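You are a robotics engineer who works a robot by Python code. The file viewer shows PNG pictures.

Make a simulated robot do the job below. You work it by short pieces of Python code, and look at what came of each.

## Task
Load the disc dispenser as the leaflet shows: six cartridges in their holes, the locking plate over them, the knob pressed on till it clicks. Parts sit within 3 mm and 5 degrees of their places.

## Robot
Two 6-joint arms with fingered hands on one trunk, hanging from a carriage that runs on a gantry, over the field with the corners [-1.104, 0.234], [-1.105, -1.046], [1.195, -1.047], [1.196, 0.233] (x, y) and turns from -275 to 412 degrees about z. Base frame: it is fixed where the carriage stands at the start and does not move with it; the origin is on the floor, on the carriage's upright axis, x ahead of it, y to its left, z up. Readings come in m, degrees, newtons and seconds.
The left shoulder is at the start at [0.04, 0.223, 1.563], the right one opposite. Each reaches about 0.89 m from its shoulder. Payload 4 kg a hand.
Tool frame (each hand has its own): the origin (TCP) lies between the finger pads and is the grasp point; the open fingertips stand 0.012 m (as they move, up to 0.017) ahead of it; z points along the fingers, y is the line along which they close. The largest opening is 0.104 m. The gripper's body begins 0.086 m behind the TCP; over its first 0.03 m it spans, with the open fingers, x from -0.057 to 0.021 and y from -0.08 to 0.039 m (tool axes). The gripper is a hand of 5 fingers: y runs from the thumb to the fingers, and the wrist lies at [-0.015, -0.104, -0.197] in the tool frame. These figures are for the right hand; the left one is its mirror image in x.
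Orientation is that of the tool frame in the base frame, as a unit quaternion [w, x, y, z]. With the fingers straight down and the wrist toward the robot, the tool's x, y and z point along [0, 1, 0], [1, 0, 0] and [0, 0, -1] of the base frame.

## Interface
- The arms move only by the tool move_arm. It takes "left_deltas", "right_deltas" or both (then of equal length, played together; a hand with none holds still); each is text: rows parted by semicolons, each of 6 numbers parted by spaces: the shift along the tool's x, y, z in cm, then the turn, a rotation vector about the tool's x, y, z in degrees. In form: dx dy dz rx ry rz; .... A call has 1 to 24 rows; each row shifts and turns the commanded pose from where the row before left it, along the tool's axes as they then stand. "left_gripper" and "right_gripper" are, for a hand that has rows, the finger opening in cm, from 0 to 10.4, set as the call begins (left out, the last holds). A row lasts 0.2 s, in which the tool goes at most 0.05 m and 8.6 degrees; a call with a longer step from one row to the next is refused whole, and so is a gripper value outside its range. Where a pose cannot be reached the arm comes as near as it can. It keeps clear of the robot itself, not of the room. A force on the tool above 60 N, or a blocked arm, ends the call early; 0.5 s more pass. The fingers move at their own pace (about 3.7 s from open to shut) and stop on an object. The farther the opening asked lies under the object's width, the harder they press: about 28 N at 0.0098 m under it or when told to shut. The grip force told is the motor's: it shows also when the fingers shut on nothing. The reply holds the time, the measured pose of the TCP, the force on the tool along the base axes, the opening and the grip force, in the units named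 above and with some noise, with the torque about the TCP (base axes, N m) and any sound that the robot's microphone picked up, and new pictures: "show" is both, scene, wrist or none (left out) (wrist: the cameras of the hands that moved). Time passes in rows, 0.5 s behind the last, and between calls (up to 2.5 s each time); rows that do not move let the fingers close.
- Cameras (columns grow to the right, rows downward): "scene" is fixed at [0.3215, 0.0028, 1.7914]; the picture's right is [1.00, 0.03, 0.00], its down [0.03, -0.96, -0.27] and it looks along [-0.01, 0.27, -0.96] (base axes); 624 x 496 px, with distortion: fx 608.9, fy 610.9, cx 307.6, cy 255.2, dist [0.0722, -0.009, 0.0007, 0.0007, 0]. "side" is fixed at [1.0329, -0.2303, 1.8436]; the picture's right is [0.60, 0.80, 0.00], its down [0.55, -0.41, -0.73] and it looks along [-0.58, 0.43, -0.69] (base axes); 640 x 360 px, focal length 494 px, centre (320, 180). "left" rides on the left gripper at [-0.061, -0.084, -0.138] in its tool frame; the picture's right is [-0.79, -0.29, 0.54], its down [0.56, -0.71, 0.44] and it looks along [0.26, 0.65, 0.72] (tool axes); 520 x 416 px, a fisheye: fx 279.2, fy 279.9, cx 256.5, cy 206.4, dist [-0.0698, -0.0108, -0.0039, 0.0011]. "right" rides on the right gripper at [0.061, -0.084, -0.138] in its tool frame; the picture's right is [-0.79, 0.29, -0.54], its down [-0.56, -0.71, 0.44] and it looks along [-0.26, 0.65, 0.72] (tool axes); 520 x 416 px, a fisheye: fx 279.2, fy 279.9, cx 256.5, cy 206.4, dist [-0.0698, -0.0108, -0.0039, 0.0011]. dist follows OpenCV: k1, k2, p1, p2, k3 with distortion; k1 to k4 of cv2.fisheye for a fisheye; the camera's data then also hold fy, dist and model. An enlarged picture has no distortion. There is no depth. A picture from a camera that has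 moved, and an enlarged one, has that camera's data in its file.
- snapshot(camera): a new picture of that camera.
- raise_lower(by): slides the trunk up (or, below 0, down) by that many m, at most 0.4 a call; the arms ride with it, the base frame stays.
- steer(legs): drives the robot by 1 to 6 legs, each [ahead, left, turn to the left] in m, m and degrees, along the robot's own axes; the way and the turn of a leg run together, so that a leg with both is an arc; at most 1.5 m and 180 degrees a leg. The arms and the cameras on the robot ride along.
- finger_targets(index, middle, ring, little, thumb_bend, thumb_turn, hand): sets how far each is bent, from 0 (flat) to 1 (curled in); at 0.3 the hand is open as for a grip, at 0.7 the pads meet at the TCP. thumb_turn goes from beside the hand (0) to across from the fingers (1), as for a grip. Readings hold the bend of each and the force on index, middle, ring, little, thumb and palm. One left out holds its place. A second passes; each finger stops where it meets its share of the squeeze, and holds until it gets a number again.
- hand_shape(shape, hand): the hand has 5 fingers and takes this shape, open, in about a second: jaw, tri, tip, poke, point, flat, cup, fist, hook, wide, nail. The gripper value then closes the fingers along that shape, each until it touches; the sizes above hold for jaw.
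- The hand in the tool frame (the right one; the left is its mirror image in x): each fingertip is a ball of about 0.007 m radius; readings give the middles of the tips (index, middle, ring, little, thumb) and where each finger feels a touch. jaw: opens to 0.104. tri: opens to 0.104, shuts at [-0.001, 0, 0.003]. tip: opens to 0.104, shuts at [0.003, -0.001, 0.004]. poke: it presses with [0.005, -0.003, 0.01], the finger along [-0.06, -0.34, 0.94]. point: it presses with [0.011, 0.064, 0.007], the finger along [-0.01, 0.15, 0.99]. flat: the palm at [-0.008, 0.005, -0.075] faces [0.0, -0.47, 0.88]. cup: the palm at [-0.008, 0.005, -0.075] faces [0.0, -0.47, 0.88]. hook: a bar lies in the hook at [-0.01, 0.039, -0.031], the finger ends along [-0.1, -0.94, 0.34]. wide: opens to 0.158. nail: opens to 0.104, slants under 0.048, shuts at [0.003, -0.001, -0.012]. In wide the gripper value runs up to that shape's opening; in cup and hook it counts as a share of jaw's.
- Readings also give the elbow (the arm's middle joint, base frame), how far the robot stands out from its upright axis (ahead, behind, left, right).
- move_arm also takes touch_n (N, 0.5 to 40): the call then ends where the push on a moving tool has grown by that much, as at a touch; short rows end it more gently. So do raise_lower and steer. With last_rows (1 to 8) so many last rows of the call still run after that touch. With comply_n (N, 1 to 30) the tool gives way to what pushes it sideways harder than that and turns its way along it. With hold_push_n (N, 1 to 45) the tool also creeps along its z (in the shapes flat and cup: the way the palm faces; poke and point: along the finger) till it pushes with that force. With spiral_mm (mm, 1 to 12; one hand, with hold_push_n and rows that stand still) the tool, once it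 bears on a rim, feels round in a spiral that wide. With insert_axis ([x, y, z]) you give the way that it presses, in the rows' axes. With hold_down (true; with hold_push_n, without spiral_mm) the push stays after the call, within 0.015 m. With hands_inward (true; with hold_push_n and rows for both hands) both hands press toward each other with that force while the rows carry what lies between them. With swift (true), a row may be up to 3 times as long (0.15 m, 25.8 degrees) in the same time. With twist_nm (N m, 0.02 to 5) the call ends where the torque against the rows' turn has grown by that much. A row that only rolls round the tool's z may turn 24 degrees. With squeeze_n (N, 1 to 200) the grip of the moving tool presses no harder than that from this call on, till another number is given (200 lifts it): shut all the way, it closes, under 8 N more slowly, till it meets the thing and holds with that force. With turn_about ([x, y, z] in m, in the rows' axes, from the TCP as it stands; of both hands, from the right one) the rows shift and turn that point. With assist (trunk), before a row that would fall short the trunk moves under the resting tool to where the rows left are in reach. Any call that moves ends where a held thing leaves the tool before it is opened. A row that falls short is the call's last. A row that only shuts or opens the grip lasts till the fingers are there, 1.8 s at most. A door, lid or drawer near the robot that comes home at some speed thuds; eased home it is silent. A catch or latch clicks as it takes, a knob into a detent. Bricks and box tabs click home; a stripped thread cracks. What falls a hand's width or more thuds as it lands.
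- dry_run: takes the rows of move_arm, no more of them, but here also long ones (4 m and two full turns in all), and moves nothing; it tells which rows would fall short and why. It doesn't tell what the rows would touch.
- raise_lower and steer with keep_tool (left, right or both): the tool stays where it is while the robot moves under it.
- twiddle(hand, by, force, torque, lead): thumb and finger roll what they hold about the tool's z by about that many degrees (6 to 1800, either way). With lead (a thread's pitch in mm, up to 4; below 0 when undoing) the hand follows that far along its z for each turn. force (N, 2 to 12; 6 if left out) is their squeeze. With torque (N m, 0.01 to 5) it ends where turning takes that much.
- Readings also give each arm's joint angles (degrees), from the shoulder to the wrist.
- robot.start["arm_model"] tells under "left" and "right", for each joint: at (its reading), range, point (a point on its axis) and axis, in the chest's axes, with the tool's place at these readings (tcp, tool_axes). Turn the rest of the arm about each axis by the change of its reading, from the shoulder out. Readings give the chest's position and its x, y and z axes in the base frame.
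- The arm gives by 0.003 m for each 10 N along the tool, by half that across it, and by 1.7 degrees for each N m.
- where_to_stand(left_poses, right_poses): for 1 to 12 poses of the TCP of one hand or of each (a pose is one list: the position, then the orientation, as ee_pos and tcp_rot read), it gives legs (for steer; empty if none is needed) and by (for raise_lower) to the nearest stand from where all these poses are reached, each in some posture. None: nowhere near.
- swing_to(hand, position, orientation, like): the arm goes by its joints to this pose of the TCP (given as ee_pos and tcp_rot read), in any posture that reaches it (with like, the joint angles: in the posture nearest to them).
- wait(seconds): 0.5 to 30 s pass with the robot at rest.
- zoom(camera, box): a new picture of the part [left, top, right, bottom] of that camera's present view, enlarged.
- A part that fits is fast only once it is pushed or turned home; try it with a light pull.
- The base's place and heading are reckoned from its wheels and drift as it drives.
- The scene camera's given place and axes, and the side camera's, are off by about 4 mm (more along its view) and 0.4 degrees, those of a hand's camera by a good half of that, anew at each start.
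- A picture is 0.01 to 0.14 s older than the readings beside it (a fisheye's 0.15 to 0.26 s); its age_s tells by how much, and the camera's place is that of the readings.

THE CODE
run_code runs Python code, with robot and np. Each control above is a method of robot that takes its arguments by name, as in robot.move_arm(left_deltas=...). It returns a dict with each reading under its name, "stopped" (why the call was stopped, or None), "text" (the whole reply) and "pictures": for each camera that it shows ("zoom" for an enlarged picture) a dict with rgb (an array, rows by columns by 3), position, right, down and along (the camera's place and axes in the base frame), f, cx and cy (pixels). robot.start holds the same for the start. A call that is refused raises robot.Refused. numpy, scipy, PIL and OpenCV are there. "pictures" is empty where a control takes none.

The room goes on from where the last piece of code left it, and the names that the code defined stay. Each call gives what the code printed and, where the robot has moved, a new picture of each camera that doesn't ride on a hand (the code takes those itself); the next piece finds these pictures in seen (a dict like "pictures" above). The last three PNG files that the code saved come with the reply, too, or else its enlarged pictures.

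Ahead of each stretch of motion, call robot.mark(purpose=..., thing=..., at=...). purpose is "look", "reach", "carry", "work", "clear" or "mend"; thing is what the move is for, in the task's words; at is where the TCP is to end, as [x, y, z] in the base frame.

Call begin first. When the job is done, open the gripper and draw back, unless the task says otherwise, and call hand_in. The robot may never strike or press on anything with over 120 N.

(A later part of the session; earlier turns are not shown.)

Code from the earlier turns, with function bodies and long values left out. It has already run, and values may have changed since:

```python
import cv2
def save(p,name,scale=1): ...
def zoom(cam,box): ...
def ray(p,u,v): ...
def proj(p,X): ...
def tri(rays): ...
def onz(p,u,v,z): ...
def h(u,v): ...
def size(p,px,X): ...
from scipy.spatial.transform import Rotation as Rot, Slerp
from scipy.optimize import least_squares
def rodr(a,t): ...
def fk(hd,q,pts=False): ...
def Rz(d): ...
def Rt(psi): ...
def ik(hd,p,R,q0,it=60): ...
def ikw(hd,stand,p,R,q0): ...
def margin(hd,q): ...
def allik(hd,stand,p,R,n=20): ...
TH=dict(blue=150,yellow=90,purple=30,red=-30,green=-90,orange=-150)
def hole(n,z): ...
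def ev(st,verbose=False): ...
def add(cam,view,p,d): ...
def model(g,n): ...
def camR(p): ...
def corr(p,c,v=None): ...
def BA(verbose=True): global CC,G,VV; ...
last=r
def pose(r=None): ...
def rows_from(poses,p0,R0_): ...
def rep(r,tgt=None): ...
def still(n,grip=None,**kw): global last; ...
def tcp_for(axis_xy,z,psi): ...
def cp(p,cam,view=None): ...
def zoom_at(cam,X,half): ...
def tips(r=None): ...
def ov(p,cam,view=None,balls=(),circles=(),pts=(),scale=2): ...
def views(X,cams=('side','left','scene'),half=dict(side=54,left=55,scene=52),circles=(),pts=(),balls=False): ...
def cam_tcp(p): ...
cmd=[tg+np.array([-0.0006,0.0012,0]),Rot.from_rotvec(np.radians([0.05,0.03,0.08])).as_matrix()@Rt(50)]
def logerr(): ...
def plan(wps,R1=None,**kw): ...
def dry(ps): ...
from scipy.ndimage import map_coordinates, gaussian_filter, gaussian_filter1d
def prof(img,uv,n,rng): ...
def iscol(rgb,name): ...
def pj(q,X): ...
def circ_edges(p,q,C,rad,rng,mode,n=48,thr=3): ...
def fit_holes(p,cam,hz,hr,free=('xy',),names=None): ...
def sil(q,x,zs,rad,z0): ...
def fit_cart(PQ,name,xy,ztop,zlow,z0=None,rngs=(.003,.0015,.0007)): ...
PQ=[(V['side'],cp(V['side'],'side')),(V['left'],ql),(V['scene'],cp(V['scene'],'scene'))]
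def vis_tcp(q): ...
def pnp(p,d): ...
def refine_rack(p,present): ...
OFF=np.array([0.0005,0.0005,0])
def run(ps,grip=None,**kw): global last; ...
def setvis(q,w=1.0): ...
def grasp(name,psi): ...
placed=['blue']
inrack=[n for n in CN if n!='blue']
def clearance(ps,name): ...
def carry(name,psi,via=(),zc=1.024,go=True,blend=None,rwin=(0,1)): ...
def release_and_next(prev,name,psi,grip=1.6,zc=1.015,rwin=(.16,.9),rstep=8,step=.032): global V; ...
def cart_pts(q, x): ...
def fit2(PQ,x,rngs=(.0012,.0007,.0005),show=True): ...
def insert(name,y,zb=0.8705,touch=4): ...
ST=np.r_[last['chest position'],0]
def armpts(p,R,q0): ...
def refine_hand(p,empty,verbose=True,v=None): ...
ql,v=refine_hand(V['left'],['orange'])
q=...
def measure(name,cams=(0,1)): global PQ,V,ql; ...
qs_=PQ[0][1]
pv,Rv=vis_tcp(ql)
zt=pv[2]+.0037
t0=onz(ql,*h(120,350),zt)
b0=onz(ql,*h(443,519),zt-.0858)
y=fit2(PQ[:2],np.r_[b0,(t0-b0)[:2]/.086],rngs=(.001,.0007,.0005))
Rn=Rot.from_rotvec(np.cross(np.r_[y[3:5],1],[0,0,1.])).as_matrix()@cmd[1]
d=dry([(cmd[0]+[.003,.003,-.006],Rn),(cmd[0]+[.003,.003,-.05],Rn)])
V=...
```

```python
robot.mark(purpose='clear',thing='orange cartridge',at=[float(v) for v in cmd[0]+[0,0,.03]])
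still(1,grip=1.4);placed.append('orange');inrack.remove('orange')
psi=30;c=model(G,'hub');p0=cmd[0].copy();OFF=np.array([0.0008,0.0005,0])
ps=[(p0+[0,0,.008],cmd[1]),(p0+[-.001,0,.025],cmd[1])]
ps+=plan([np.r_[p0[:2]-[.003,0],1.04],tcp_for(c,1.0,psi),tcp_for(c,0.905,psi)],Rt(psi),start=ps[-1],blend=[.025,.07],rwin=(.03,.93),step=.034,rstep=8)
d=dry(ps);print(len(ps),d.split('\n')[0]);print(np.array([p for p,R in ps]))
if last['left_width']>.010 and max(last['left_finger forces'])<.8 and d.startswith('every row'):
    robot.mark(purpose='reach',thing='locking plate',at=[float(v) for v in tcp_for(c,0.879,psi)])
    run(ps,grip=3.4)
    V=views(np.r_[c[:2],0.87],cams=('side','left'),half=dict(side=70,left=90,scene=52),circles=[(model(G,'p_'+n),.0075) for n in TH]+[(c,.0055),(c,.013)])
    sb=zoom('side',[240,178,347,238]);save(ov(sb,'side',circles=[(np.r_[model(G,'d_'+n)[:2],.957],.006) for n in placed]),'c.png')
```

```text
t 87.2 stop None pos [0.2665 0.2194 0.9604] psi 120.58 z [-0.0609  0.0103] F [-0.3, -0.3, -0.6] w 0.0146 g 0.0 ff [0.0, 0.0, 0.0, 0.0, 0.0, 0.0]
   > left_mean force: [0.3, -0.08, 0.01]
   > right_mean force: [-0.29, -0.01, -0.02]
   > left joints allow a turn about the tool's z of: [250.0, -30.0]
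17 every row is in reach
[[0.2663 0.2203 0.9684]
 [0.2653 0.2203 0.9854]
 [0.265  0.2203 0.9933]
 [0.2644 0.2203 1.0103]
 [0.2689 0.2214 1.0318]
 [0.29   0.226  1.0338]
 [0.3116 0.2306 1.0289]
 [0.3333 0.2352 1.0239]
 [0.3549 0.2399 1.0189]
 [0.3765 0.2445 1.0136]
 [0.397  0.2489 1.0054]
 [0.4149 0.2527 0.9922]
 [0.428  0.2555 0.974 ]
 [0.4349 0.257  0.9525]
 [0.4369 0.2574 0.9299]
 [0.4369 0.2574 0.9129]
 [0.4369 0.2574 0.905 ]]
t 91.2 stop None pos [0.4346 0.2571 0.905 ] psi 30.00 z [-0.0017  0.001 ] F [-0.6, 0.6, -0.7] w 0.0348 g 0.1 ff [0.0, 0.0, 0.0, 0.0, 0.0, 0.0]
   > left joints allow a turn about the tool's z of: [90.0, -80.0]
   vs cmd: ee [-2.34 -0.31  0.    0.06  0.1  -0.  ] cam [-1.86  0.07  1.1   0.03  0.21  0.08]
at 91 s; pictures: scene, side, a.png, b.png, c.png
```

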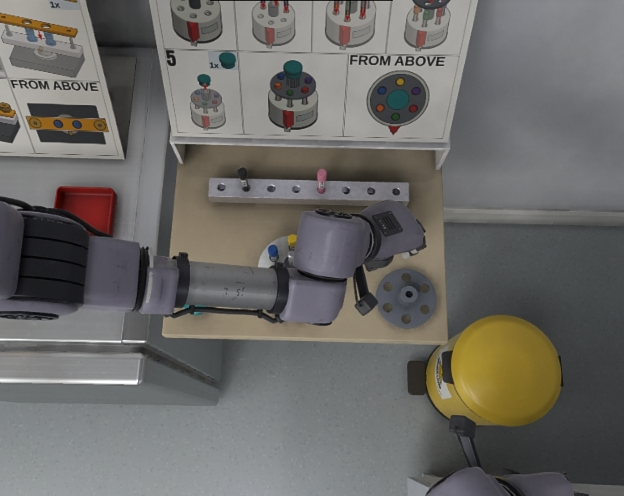

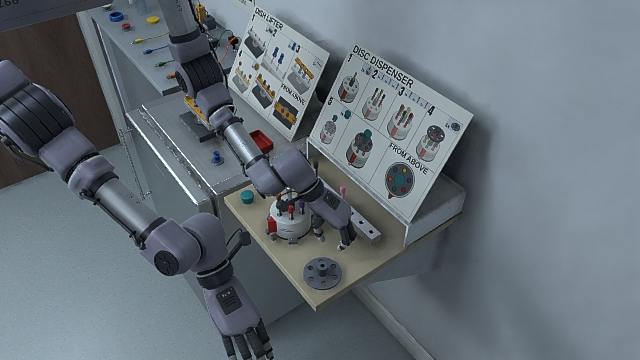

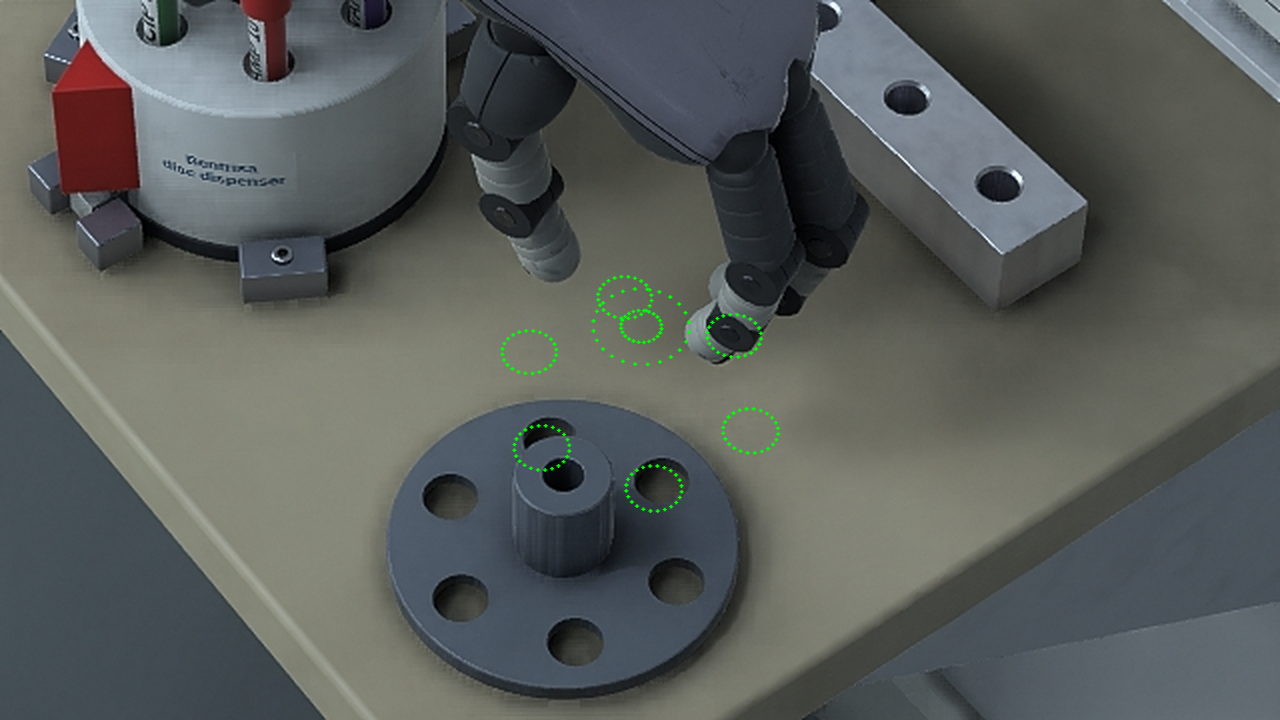

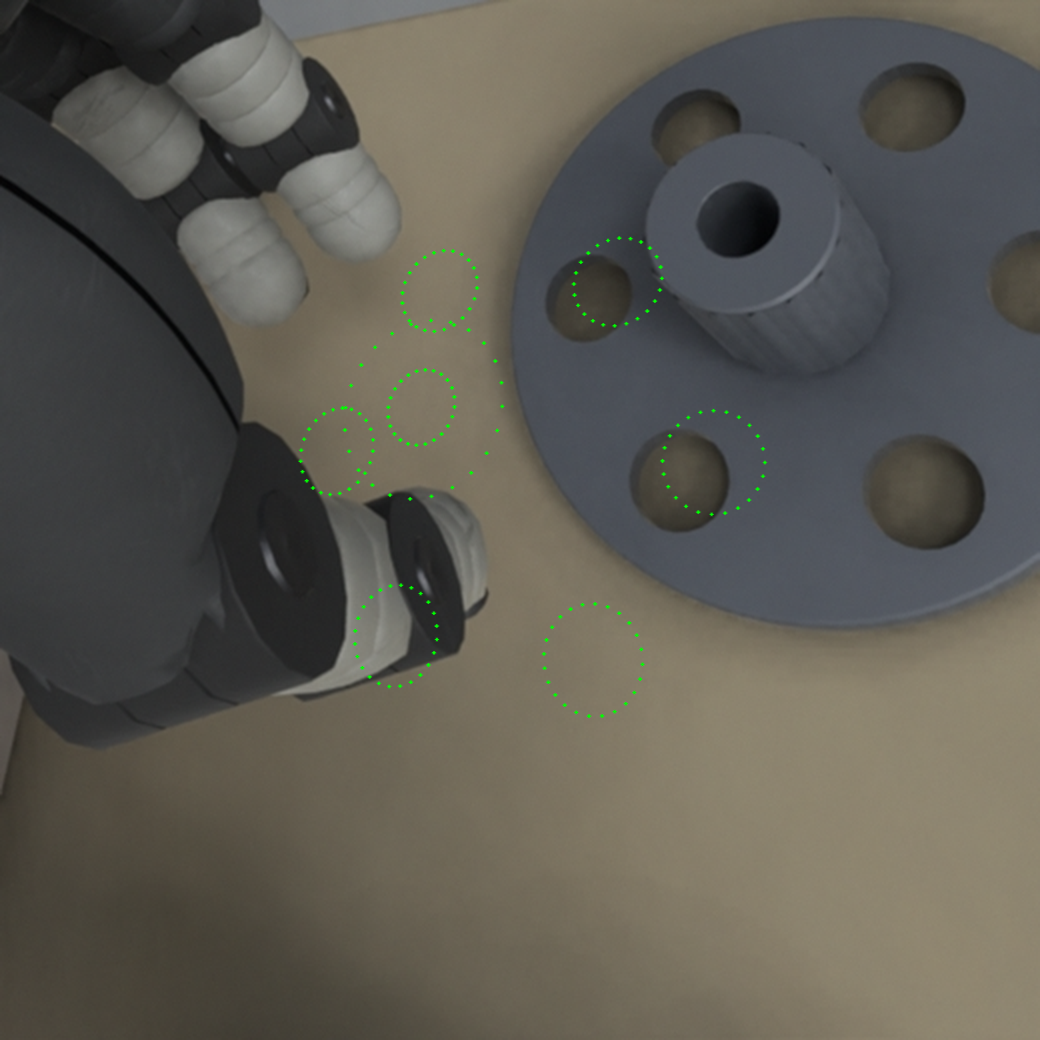

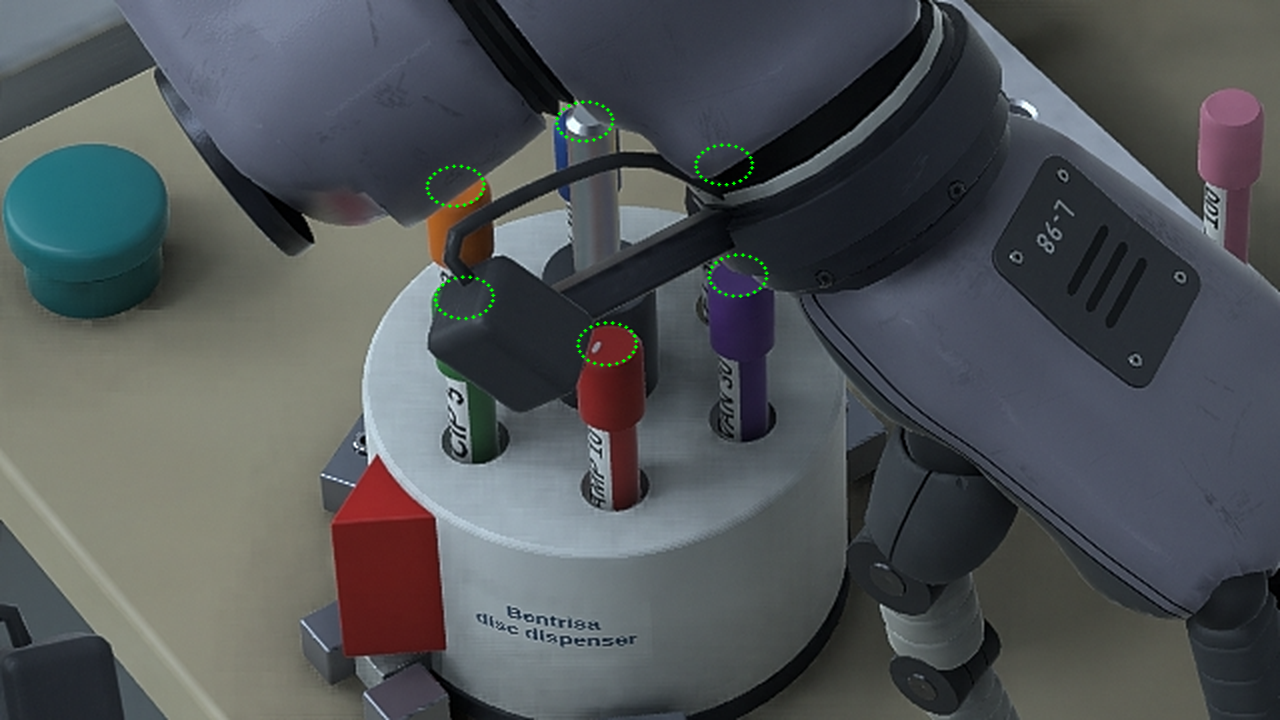

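```python
print(last['text'][:400])
qs_=cp(V['side'],'side')
hubn=onz(qs_,*h(563,474),G['Pz']+G['hubz']);print(hubn)
Hs=[onz(qs_,*h(*uv),G['Pz']) for uv in ((661,481),(677,581),(575,642),(460,598),(450,496))]
for X in Hs: print(X,np.degrees(np.arctan2(*(X-hubn)[1::-1])),np.linalg.norm((X-hubn)[:2]))
V['scene']=zoom_at('scene',hubn-[0,0,.02],52);V['side']=zoom_at('side',hubn-[0,0,.015],54);V['left']=zoom_at('left',hubn-[0,0,.02],85)
def plate_pts(q,x):
    R=Rot.from_rotvec([x[3],x[4],0]).as_matrix()@Rz(np.degrees(x[5]));X=[];Tn=[]
    def arc(c,r_,n):
        t=np.linspace(0,2*np.pi,n,endpoint=False);X.append(np.array(c)+r_*np.c_[np.cos(t),np.sin(t),0*t]);Tn.append(np.c_[-np.sin(t),np.cos(t),0*t])
    for a in TH.values(): arc([.033*np.cos(np.radians(a)),.033*np.sin(np.radians(a)),0],x[6],32)
    arc([0,0,x[9]],x[7],32);arc([0,0,-.0005],x[8],100)
    X=np.concatenate(X)@R.T+x[:3];return X,np.concatenate(Tn)@R.T
PSH=np.array([.00745,.0055,.0467,.028])
def fit_gen(PQ,x,fn,prior,rngs=(.0015,.001,.0006,.0004),thr=5,show=True,masks=None):
    x=np.array(x,float)
    for rg in rngs:
        E=[]
        for i,(p,q) in enumerate(PQ):
            X,Tn=fn(q,x);uv=pj(q,X);tg=pj(q,X+1e-4*Tn)-uv;N=np.c_[tg[:,1],-tg[:,0]];N/=np.linalg.norm(N,axis=1)[:,None]
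            k_=q['f']/((x[:3]-q['position'])@q['along']);rng=max(1.5,rg*k_)
            tt,pr,ok=prof(p['rgb'].astype(float),uv,N,rng);sc_=np.linalg.norm(gaussian_filter1d(pr,2,axis=1,order=1)*4,axis=-1);sc_[:,np.abs(tt)>rng]=0
            k=sc_.argmax(1);ok&=(sc_.max(1)>thr)&(np.abs(tt[k])<rng-.26)
            if masks is not None: ok&=masks(i,q,X,Tn,uv)
            E.append((q,ok,uv+tt[k][:,None]*N,N,k_/1000))
        f=lambda x:np.r_[np.concatenate([(((pj(q,fn(q,x)[0])-uv)*N).sum(1)/k)[ok] for q,ok,uv,N,k in E]),prior(x)]
        so=least_squares(f,x,loss='cauchy',f_scale=.12,x_scale='jac');x=so.x
    sdv=np.sqrt(np.diag(np.linalg.pinv(so.jac.T@so.jac)))*.15
    print('pos',x[:3],'rot',np.degrees(x[3:6]),'shape',x[6:]*1000,'n',[int(e[1].sum()) for e in E],'med %.3f'%np.median(np.abs(so.fun)),'sd',sdv[:3]*1000,np.degrees(sdv[3:6]))
    if show:
        for (p,q),e,f_ in zip(PQ,E,'abc'):
            im=cv2.resize(p['rgb'],None,fx=2,fy=2,interpolation=cv2.INTER_CUBIC)
            for (u,v),o in zip((pj(q,fn(q,x)[0][::2])+.5)*2-.5,e[1][::2]): cv2.circle(im,(int(u*8),int(v*8)),8,(0,255,255) if o else (255,128,0),-1,cv2.LINE_AA,3)
            save(im,f_+'.png')
    return x
PQ=[(V['side'],cp(V['side'],'side')),(V['scene'],cp(V['scene'],'scene'))]
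xp=fit_gen(PQ,np.r_[hubn[:2],G['Pz'],0,0,0,PSH],plate_pts,lambda x:(x[6:]-PSH)/.01)
sk2=zoom('scene',[155,262,259,345]);save(ov(sk2,'scene',circles=[(model(G,'knob'),.019)]),'c.png')
```

```text
time_s: 91.2
left_ee_pos: [0.4346, 0.2571, 0.905]
left_tcp_rot: [-0.001, 0.5, 0.866, 0.0]
left_force: [-0.6, 0.6, -0.7]
left_torque: [0.02, 0.0, 0.02]
left_width: 0.0348
left_grip_force: 0.1
left_shape: tri
left_bend: [0.57, 0.57, 0.95, 0.96, 0.56, 1.0]
left_finger forces: [0.0, 0.0, 0.0, 0.0, 0.0, 0.0]
left_fingertips: [[-0.0082, 0.0238, 0.0042], [0.0105, 0.0241, 0.004], [0.0257, -0.0069, -0.0564
[0.4639 0.2118 0.8853]
[0.4648 0.2445 0.8572] 88.48161123796827 0.032728178915495704
[0.493  0.2279 0.8572] 29.015625217968417 0.03324774740693543
[0.4923 0.1947 0.8572] -31.117663765919392 0.03315532884925614
[0.4632 0.1787 0.8572] -91.14818873770537 0.03313330290760292
[0.435  0.1959 0.8572] -151.23209890596692 0.03300445435252389
pos [0.4634 0.2113 0.8579] rot [-0.412   1.1882  0.4179] shape [ 8.0563  6.2989 46.0534 27.5738] n [50, 36] med 0.116 sd [0.0571 0.0696 0.1555] [0.175  0.2337 0.1437]
at 91 s; pictures: a.png, b.png, c.png
```

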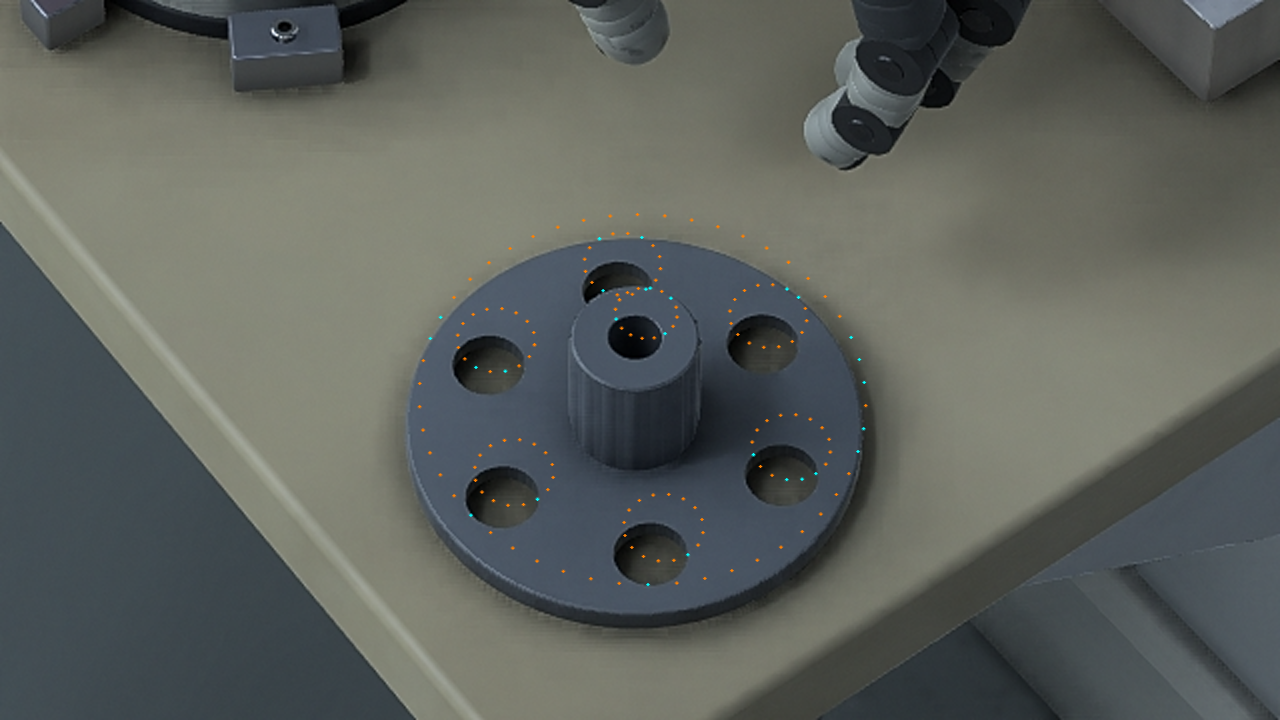

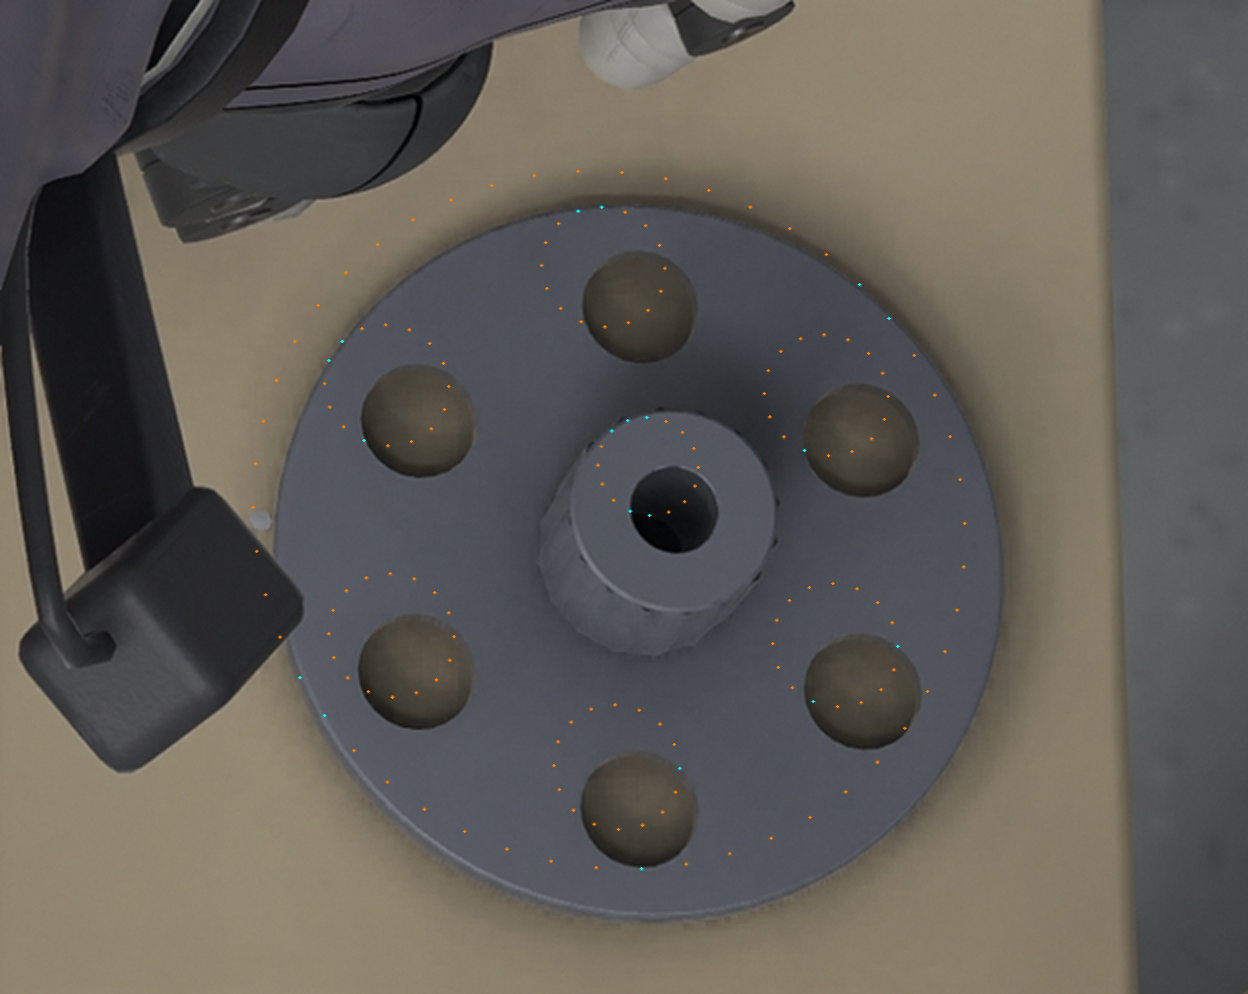

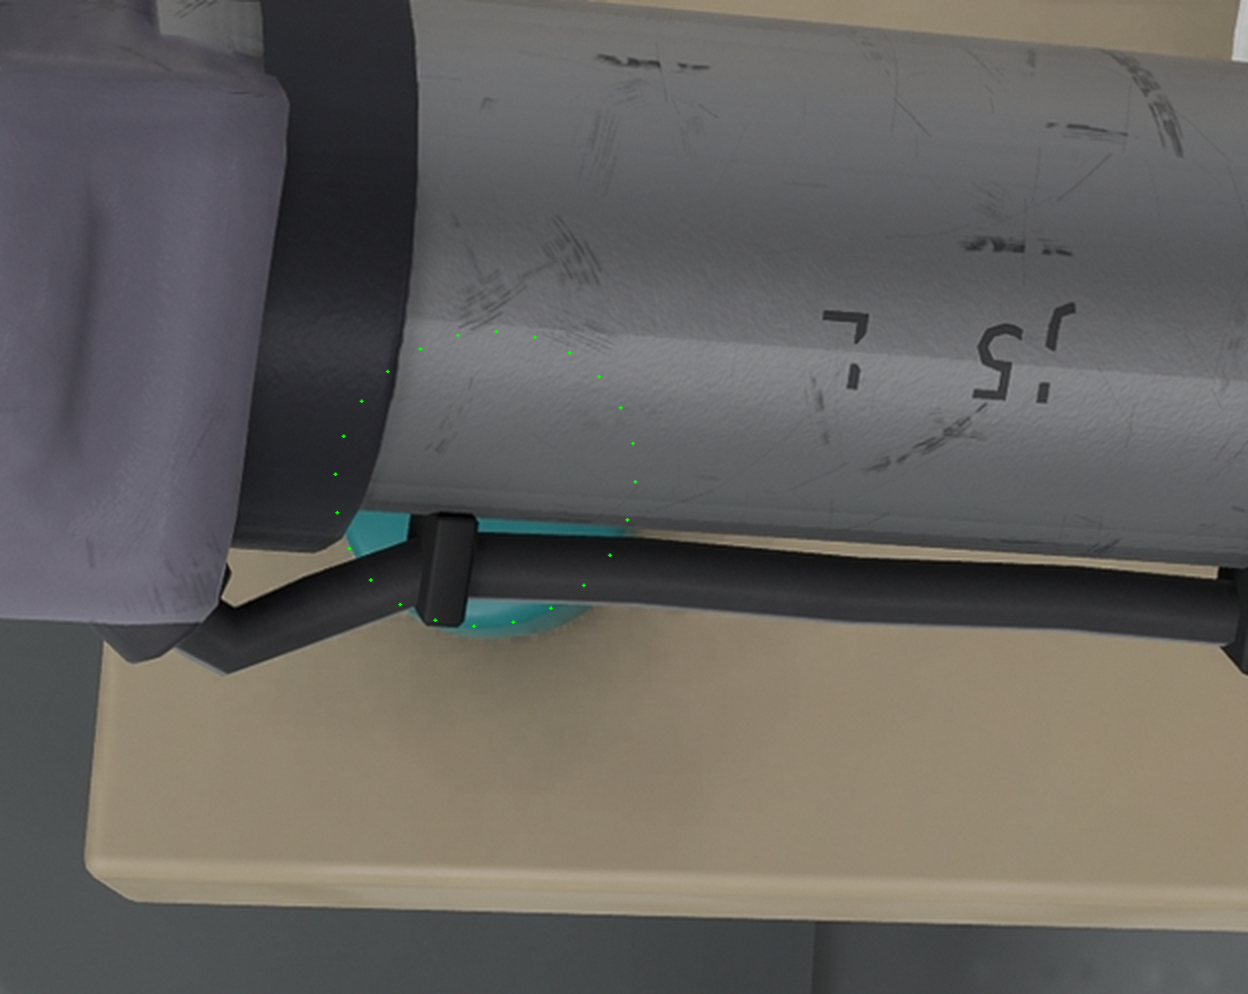

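```python
h1=tri([ray(PQ[0][1],*h(635,337)),ray(PQ[1][1],*h(674,509))]);print(h1);hubn=h1[0]
xp0=fit_gen(PQ,np.r_[hubn[:2],G['Pz'],0,0,np.radians(-1),PSH],plate_pts,lambda x:(x[6:]-PSH)/.01,show=False)
V['scene']=zoom_at('scene',hubn-[0,0,.02],52);V['side']=zoom_at('side',hubn-[0,0,.015],54);V['left']=zoom_at('left',hubn-[0,0,.02],85)
PQ=[(V['side'],cp(V['side'],'side')),(V['scene'],cp(V['scene'],'scene'))]
xp=fit_gen(PQ,xp0,plate_pts,lambda x:(x[6:]-PSH)/.01)
G['Px'],G['Py'],G['Pz'],G['Pyaw']=xp[0],xp[1],xp[2],xp[5];c=model(G,'hub')
save(ov(V['left'],'left',circles=[(model(G,'p_'+n),.0075) for n in TH]+[(c,.0055),(c,.013)]),'c.png')
```

```text
(array([0.4672, 0.2062, 0.8851]), [6.689263956398262e-05, 6.689263956385822e-05])
pos [0.4672 0.2061 0.8572] rot [ 0.1403  0.0381 -1.1417] shape [ 7.4856  5.4615 46.675  27.9088] n [306, 295] med 0.078 sd [0.0166 0.0192 0.0386] [0.0578 0.0553 0.0298]
pos [0.4672 0.2062 0.8572] rot [ 0.1229  0.0944 -1.1378] shape [ 7.4733  5.4617 46.6666 27.9198] n [304, 298] med 0.079 sd [0.017  0.0183 0.0377] [0.0547 0.0563 0.0299]
at 91 s; pictures: a.png, b.png, c.png
```

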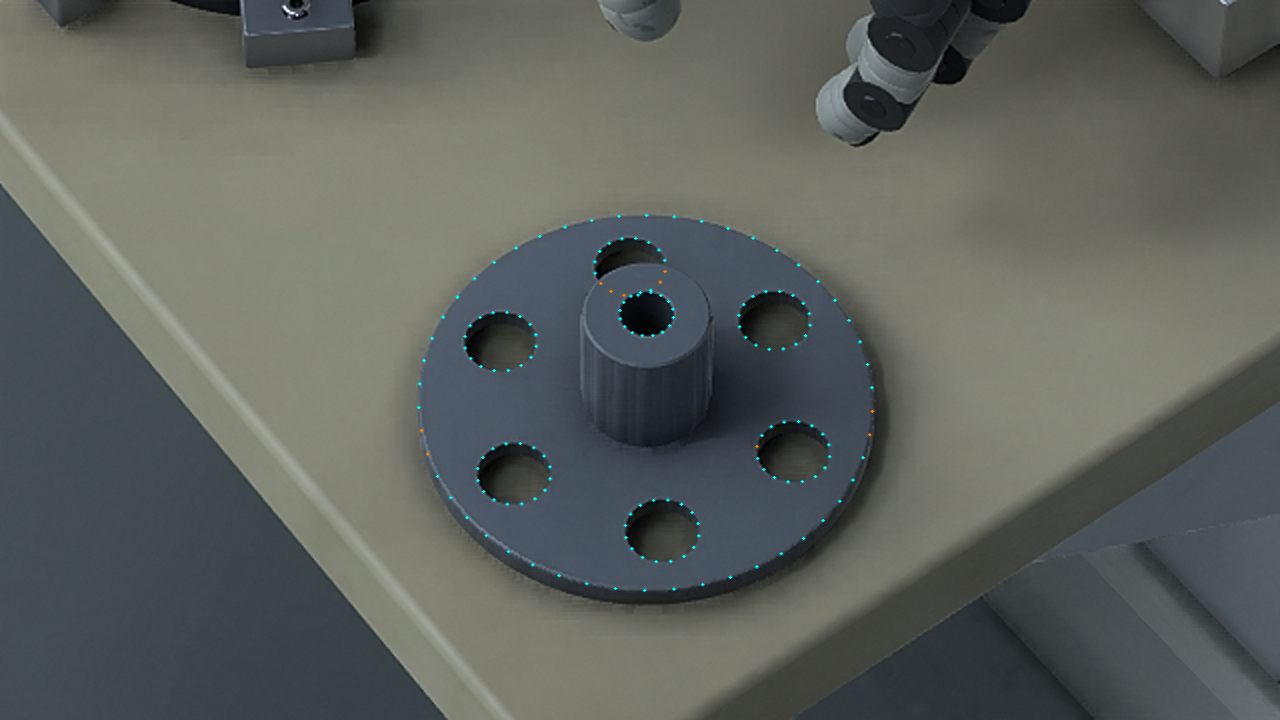

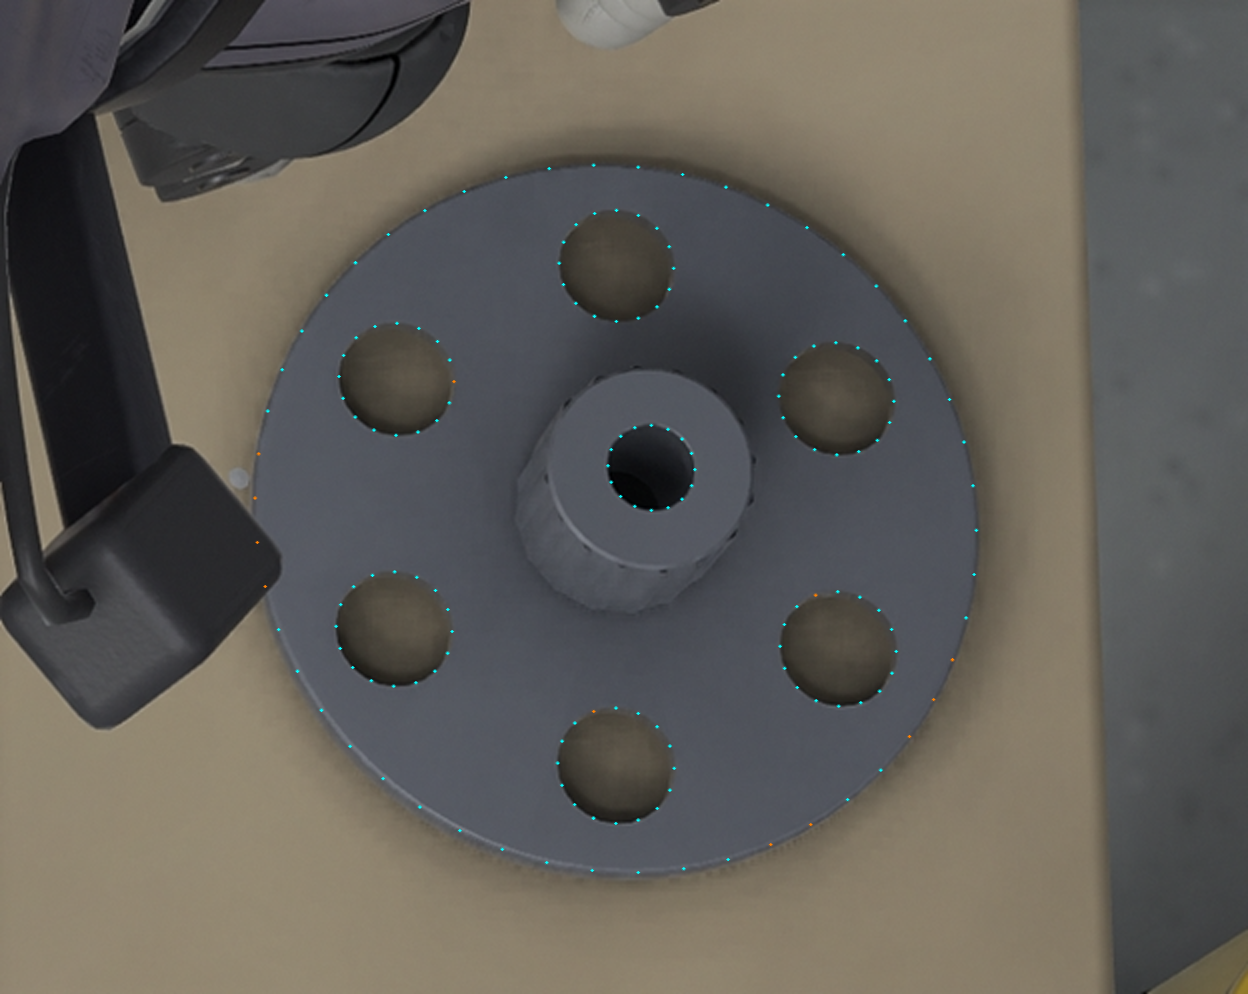

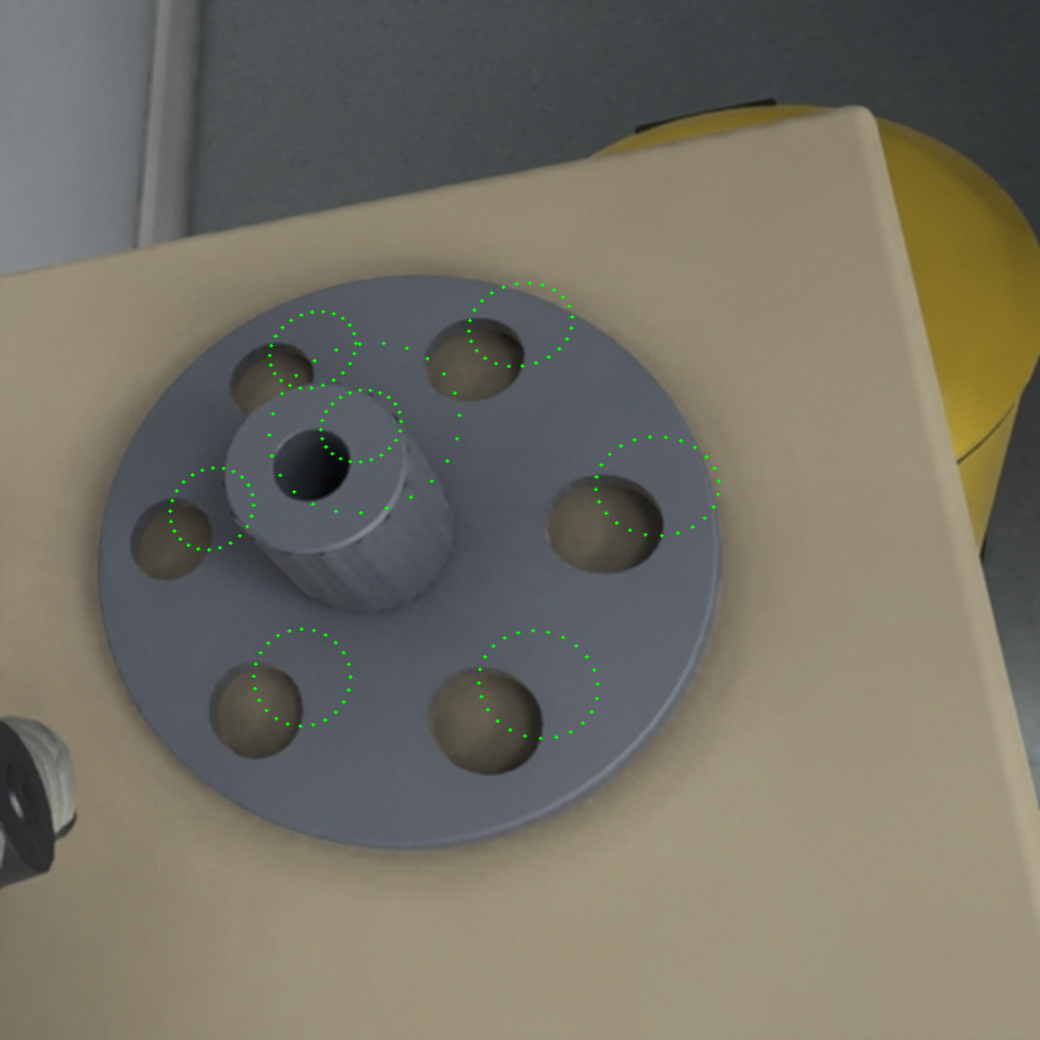

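```python
c=model(G,'hub');psi=30
robot.mark(purpose='reach',thing='locking plate',at=[float(v) for v in tcp_for(c,0.879,psi)])
ps=plan([tcp_for(c,0.904,psi)+[.002,0,0]],Rt(psi),step=.025)
print(dry(ps+[(tcp_for(c,0.879,psi),Rt(psi))]))
run(ps)
V['scene']=zoom_at('scene',c-[0,0,.02],52);V['side']=zoom_at('side',c-[0,0,.015],54);V['left']=zoom_at('left',c-[0,0,.025],85)
PQ=[(V['side'],cp(V['side'],'side')),(V['scene'],cp(V['scene'],'scene'))]
PSH=xp[6:].copy()
xp=fit_gen(PQ,xp,plate_pts,lambda x:np.r_[(x[6:]-PSH)/.001,x[3:5]/.005])
save(ov(V['left'],'left',circles=[(model(G,'p_'+n),.0075) for n in TH]+[(c,.0055),(c,.013)]),'c.png')
```

```text
every row is in reach
left fingertips at the last pose, as now bent (base frame): [[0.491, 0.209, 0.874], [0.482, 0.224, 0.874], [0.448, 0.223, 0.934], [0.438, 0.236, 0.94], [0.445, 0.191, 0.875]]
t 92.5 stop None pos [0.4689 0.2058 0.903 ] psi 30.00 z [-0.0017  0.001 ] F [0.1, -1.1, -0.7] w 0.0348 g 0.0 ff [0.0, 0.0, 0.1, 0.0, 0.0, 0.1]
   > left joints allow a turn about the tool's z of: [90.0, -60.0]
   vs cmd: ee [-0.3   0.57 -1.    0.06  0.1  -0.  ] cam [-0.22  0.34 -1.1   0.05  0.26  0.13]
pos [0.4673 0.2062 0.8573] rot [ 0.1398  0.0217 -1.1699] shape [ 7.4762  5.4084 46.7109 27.9181] n [271, 107] med 0.076 sd [0.0282 0.0253 0.0526] [0.071  0.0518 0.0397]
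at 92 s; pictures: scene, side, a.png, b.png, c.png
```

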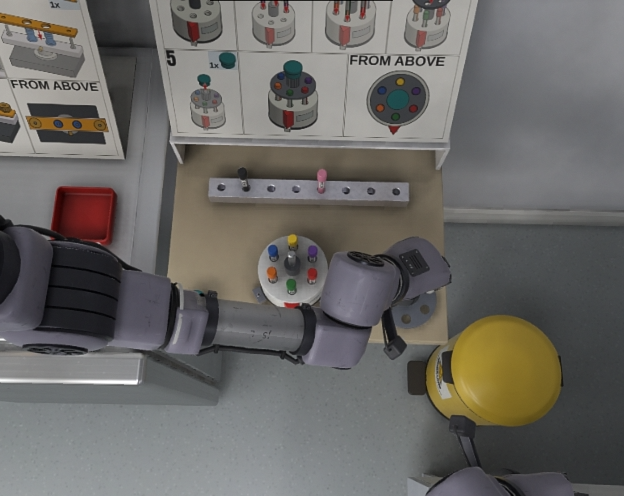

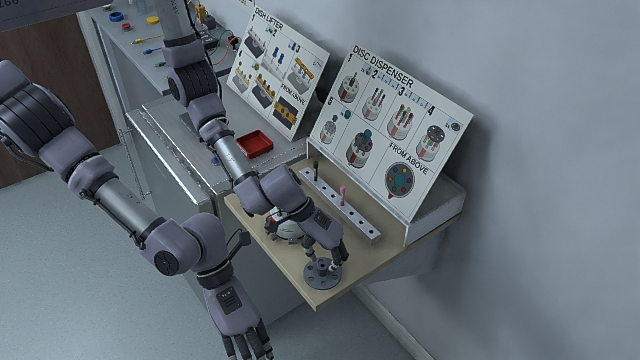

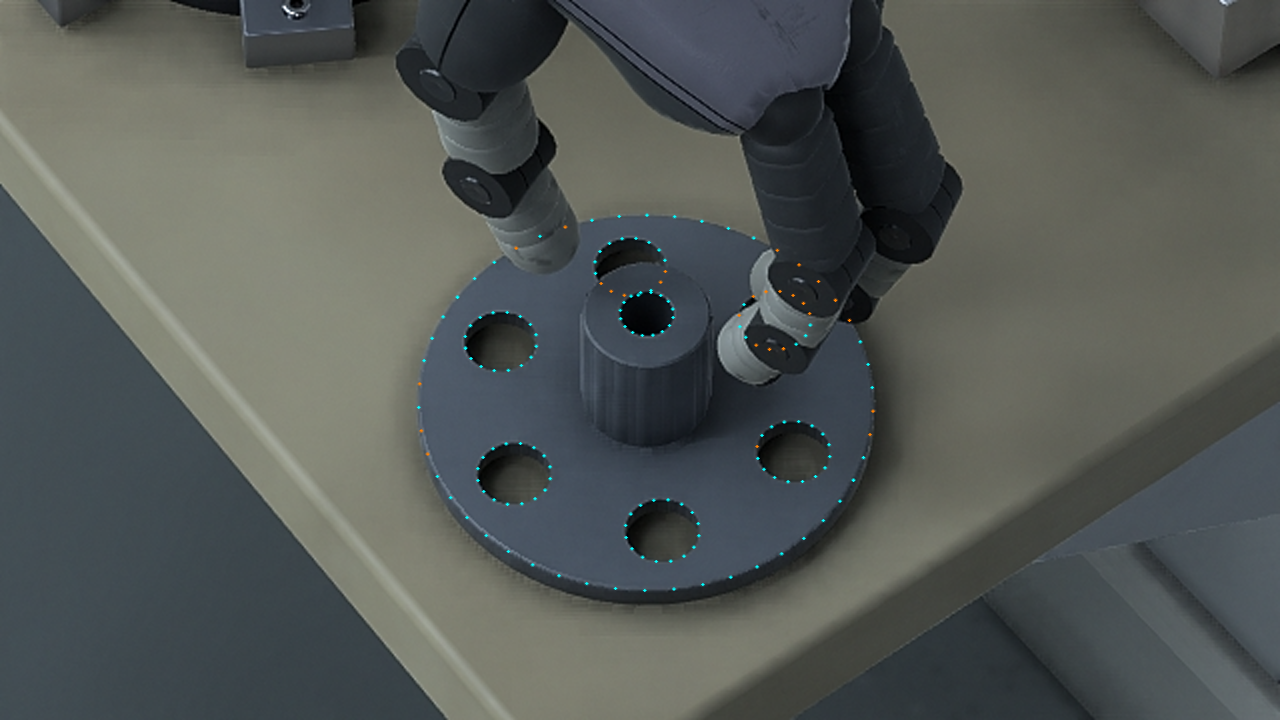

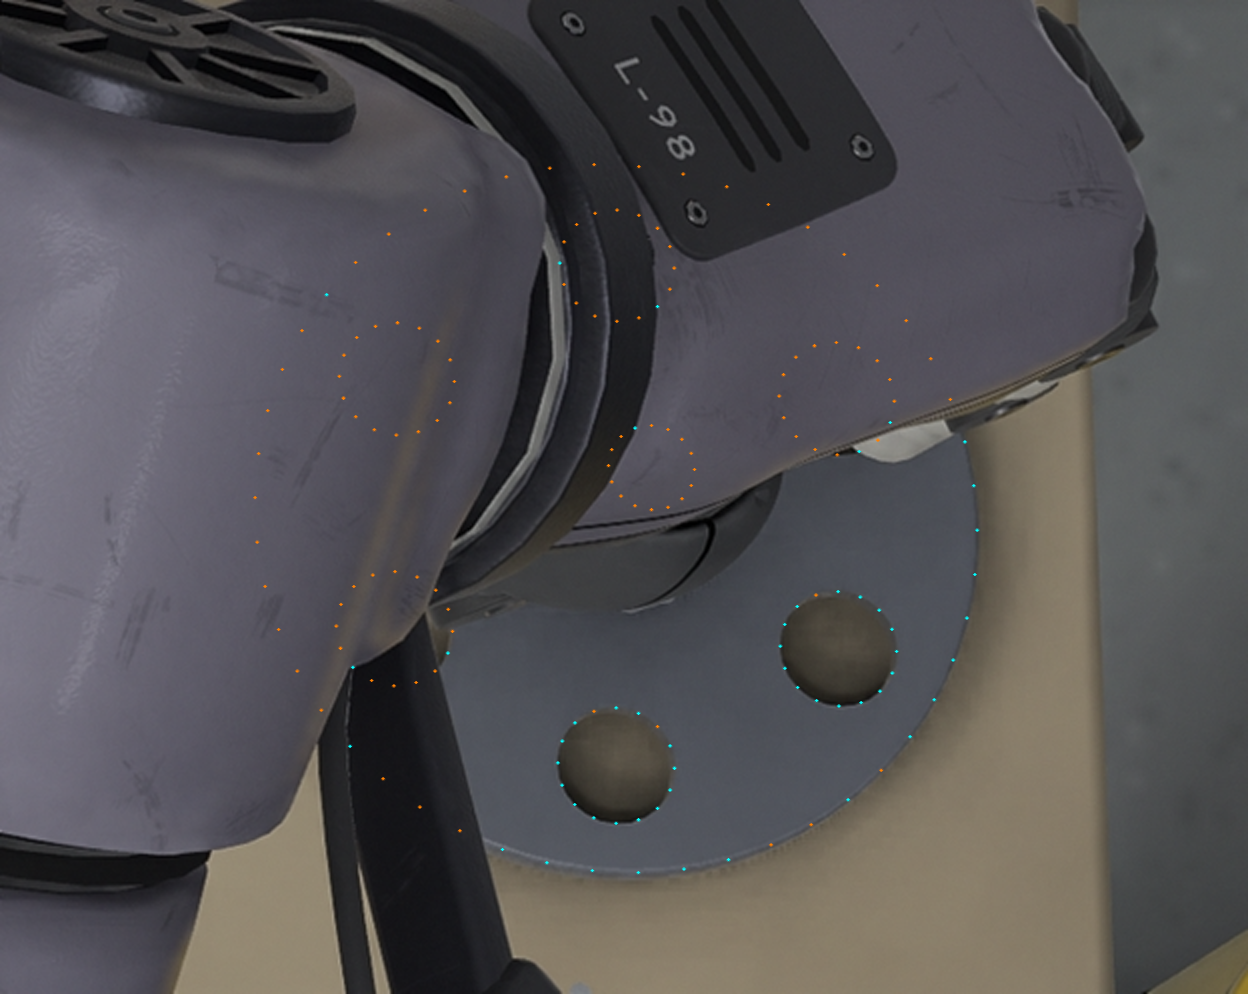

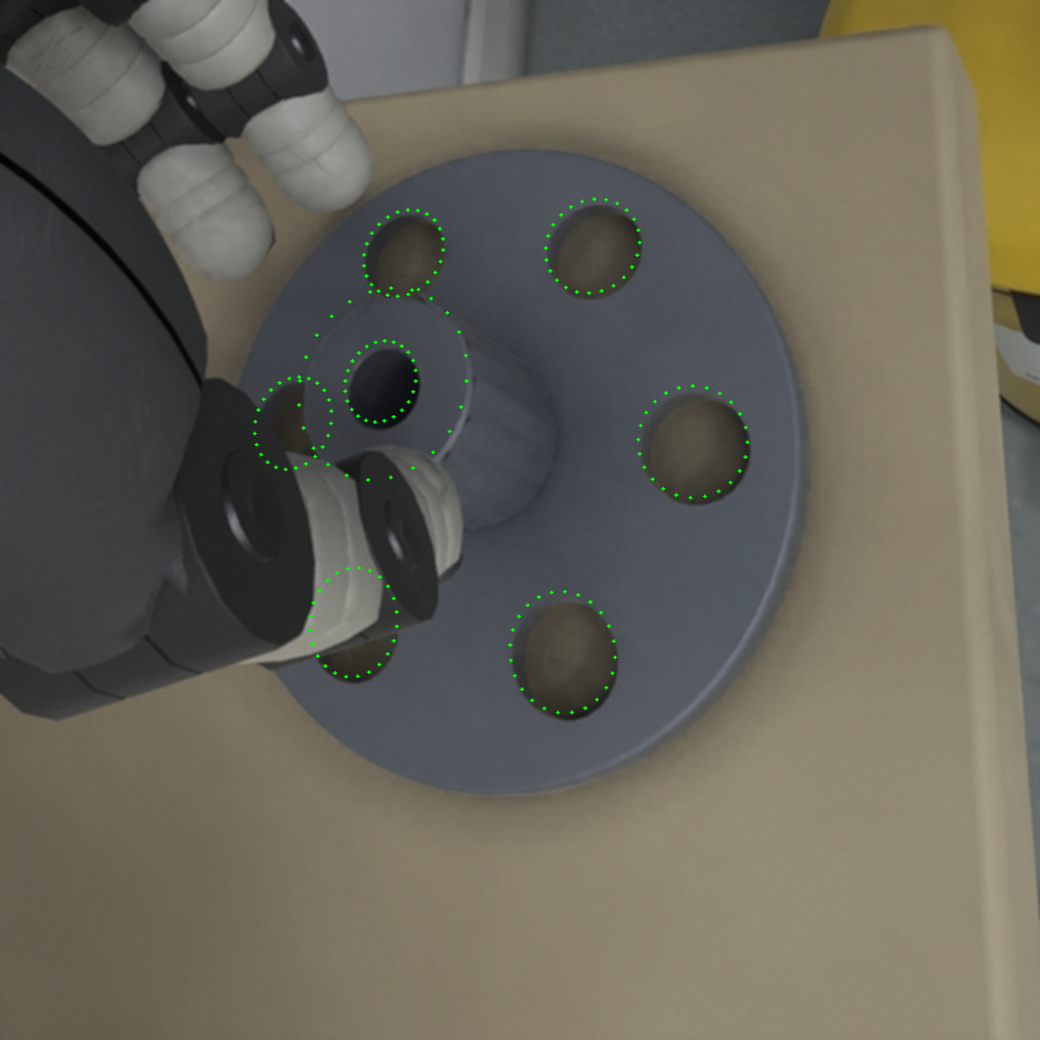

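```python
sb6=zoom('scene',[241,222,345,305])
q=pnp(V['left'],dict(hub=(384,389),p_red=(595,252),p_green=(695,448),p_orange=(566,662),p_purple=(406,258)))
setvis(q)
OFF=np.array([0.0008,0.001,0])
c=model(G,'hub');tg=tcp_for(c,0.8795,psi);R=Rt(psi);p0=cmd[0].copy()
robot.mark(purpose='reach',thing='locking plate',at=[float(v) for v in tg])
r=run([(np.r_[p0[:2]+(tg-p0)[:2]*a,p0[2]+(tg-p0)[2]*b],R) for a,b in ((.7,.2),(1,.55),(1,.85),(1,1))])
if not r['stopped'] and max(r['left_finger forces'])<.8:
    still(1,grip=0,squeeze_n=10);print(last['left_fingertips'])
    if last['left_grip_force']>5 and last['left_width']>.012:
        po=model(G,'post');psi2=psi+1.15;tg=tcp_for(po,1.028,psi2);p0=cmd[0].copy()
        robot.mark(purpose='carry',thing='locking plate',at=[float(v) for v in tcp_for(po,0.9705,psi2)])
        ps=[(p0+[0,0,.005],R)];ps+=plan([np.r_[p0[:2],1.045],np.r_[tg[:2],1.042],tg],Rt(psi2),start=ps[-1],blend=[.085,.012],step=.028)
        d=dry(ps);print(len(ps),d.split('\n')[0])
        if d.startswith('every row'):
            run(ps);print(last['left_fingertips'])
            X=np.r_[po[:2],0.985]
            V=views(X,half=dict(side=70,left=100,scene=56),circles=[(np.r_[model(G,'d_'+n)[:2],1.0057],.0075) for n in TH]+[(np.r_[po[:2],1.0337],.0055)])
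```

```text
pnp [-0.4292 -0.8814  0.78    0.5121 -0.0344  0.4012] res 1.3208073344976394
vis-cmd [ 0.0905  1.2424 -1.1174] [0.0662 0.2465 0.0973] vis-ee [ 0.3861  0.6764 -0.1174]
t 93.6 stop None pos [0.4656 0.2045 0.8789] psi 30.00 z [-0.0017  0.001 ] F [-0.1, -1.1, 0.3] w 0.0348 g 0.0 ff [0.0, 0.0, 0.0, 0.0, 0.1, 0.0]
   > left joints allow a turn about the tool's z of: [80.0, -50.0]
   vs cmd: ee [-1.16 -0.48 -0.6   0.06  0.1  -0.  ] cam [-0.38 -0.71  1.3   0.02  0.13  0.02]
t 95.3 stop None pos [0.4654 0.2047 0.8789] psi 30.00 z [-0.0017  0.001 ] F [0.3, -0.8, 0.5] w 0.0188 g 7.6 ff [2.2, 4.3, 0.1, 0.0, 6.3, 0.0]
   > left_mean force: [0.13, 0.04, 0.25]
   > left_touch: [[-0.0058, 0.01, 0.0035], [0.0084, 0.0106, 0.0044], -, -, [0.002, -0.0131, 0.0026]]
   > right_mean force: [0.05, 0.06, -0.07]
   > left joints allow a turn about the tool's z of: [80.0, -50.0]
[[-0.0067, 0.0147, 0.0032], [0.0103, 0.0154, 0.0042], [0.0261, -0.0068, -0.0604], [0.0422, -0.009, -0.0641], [0.0004, -0.0182, 0.0029]]
15 every row is in reach
t 98.8 stop None pos [0.2891 0.2299 1.0268] psi 31.18 z [0.0027 0.0008] F [-0.4, 0.3, 0.1] w 0.019 g 9.8 ff [3.1, 5.4, 0.1, 0.1, 8.4, 0.0]
   > left_touch: [[-0.0046, 0.0096, 0.003], [0.008, 0.0104, 0.0042], -, -, [0.0018, -0.0123, 0.0024]]
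   > left joints allow a turn about the tool's z of: [150.0, -100.0]
   vs cmd: ee [-1.73 -3.26 -1.2   0.04 -0.16  0.03] cam [-1.87 -2.14 -1.3   0.03  0.07 -0.05]
[[-0.0067, 0.0147, 0.0032], [0.0103, 0.0154, 0.0042], [0.027, -0.0052, -0.0663], [0.0427, -0.0068, -0.071], [-0.0003, -0.017, 0.0028]]
at 99 s; pictures: scene, side, a.png, b.png, c.png
```

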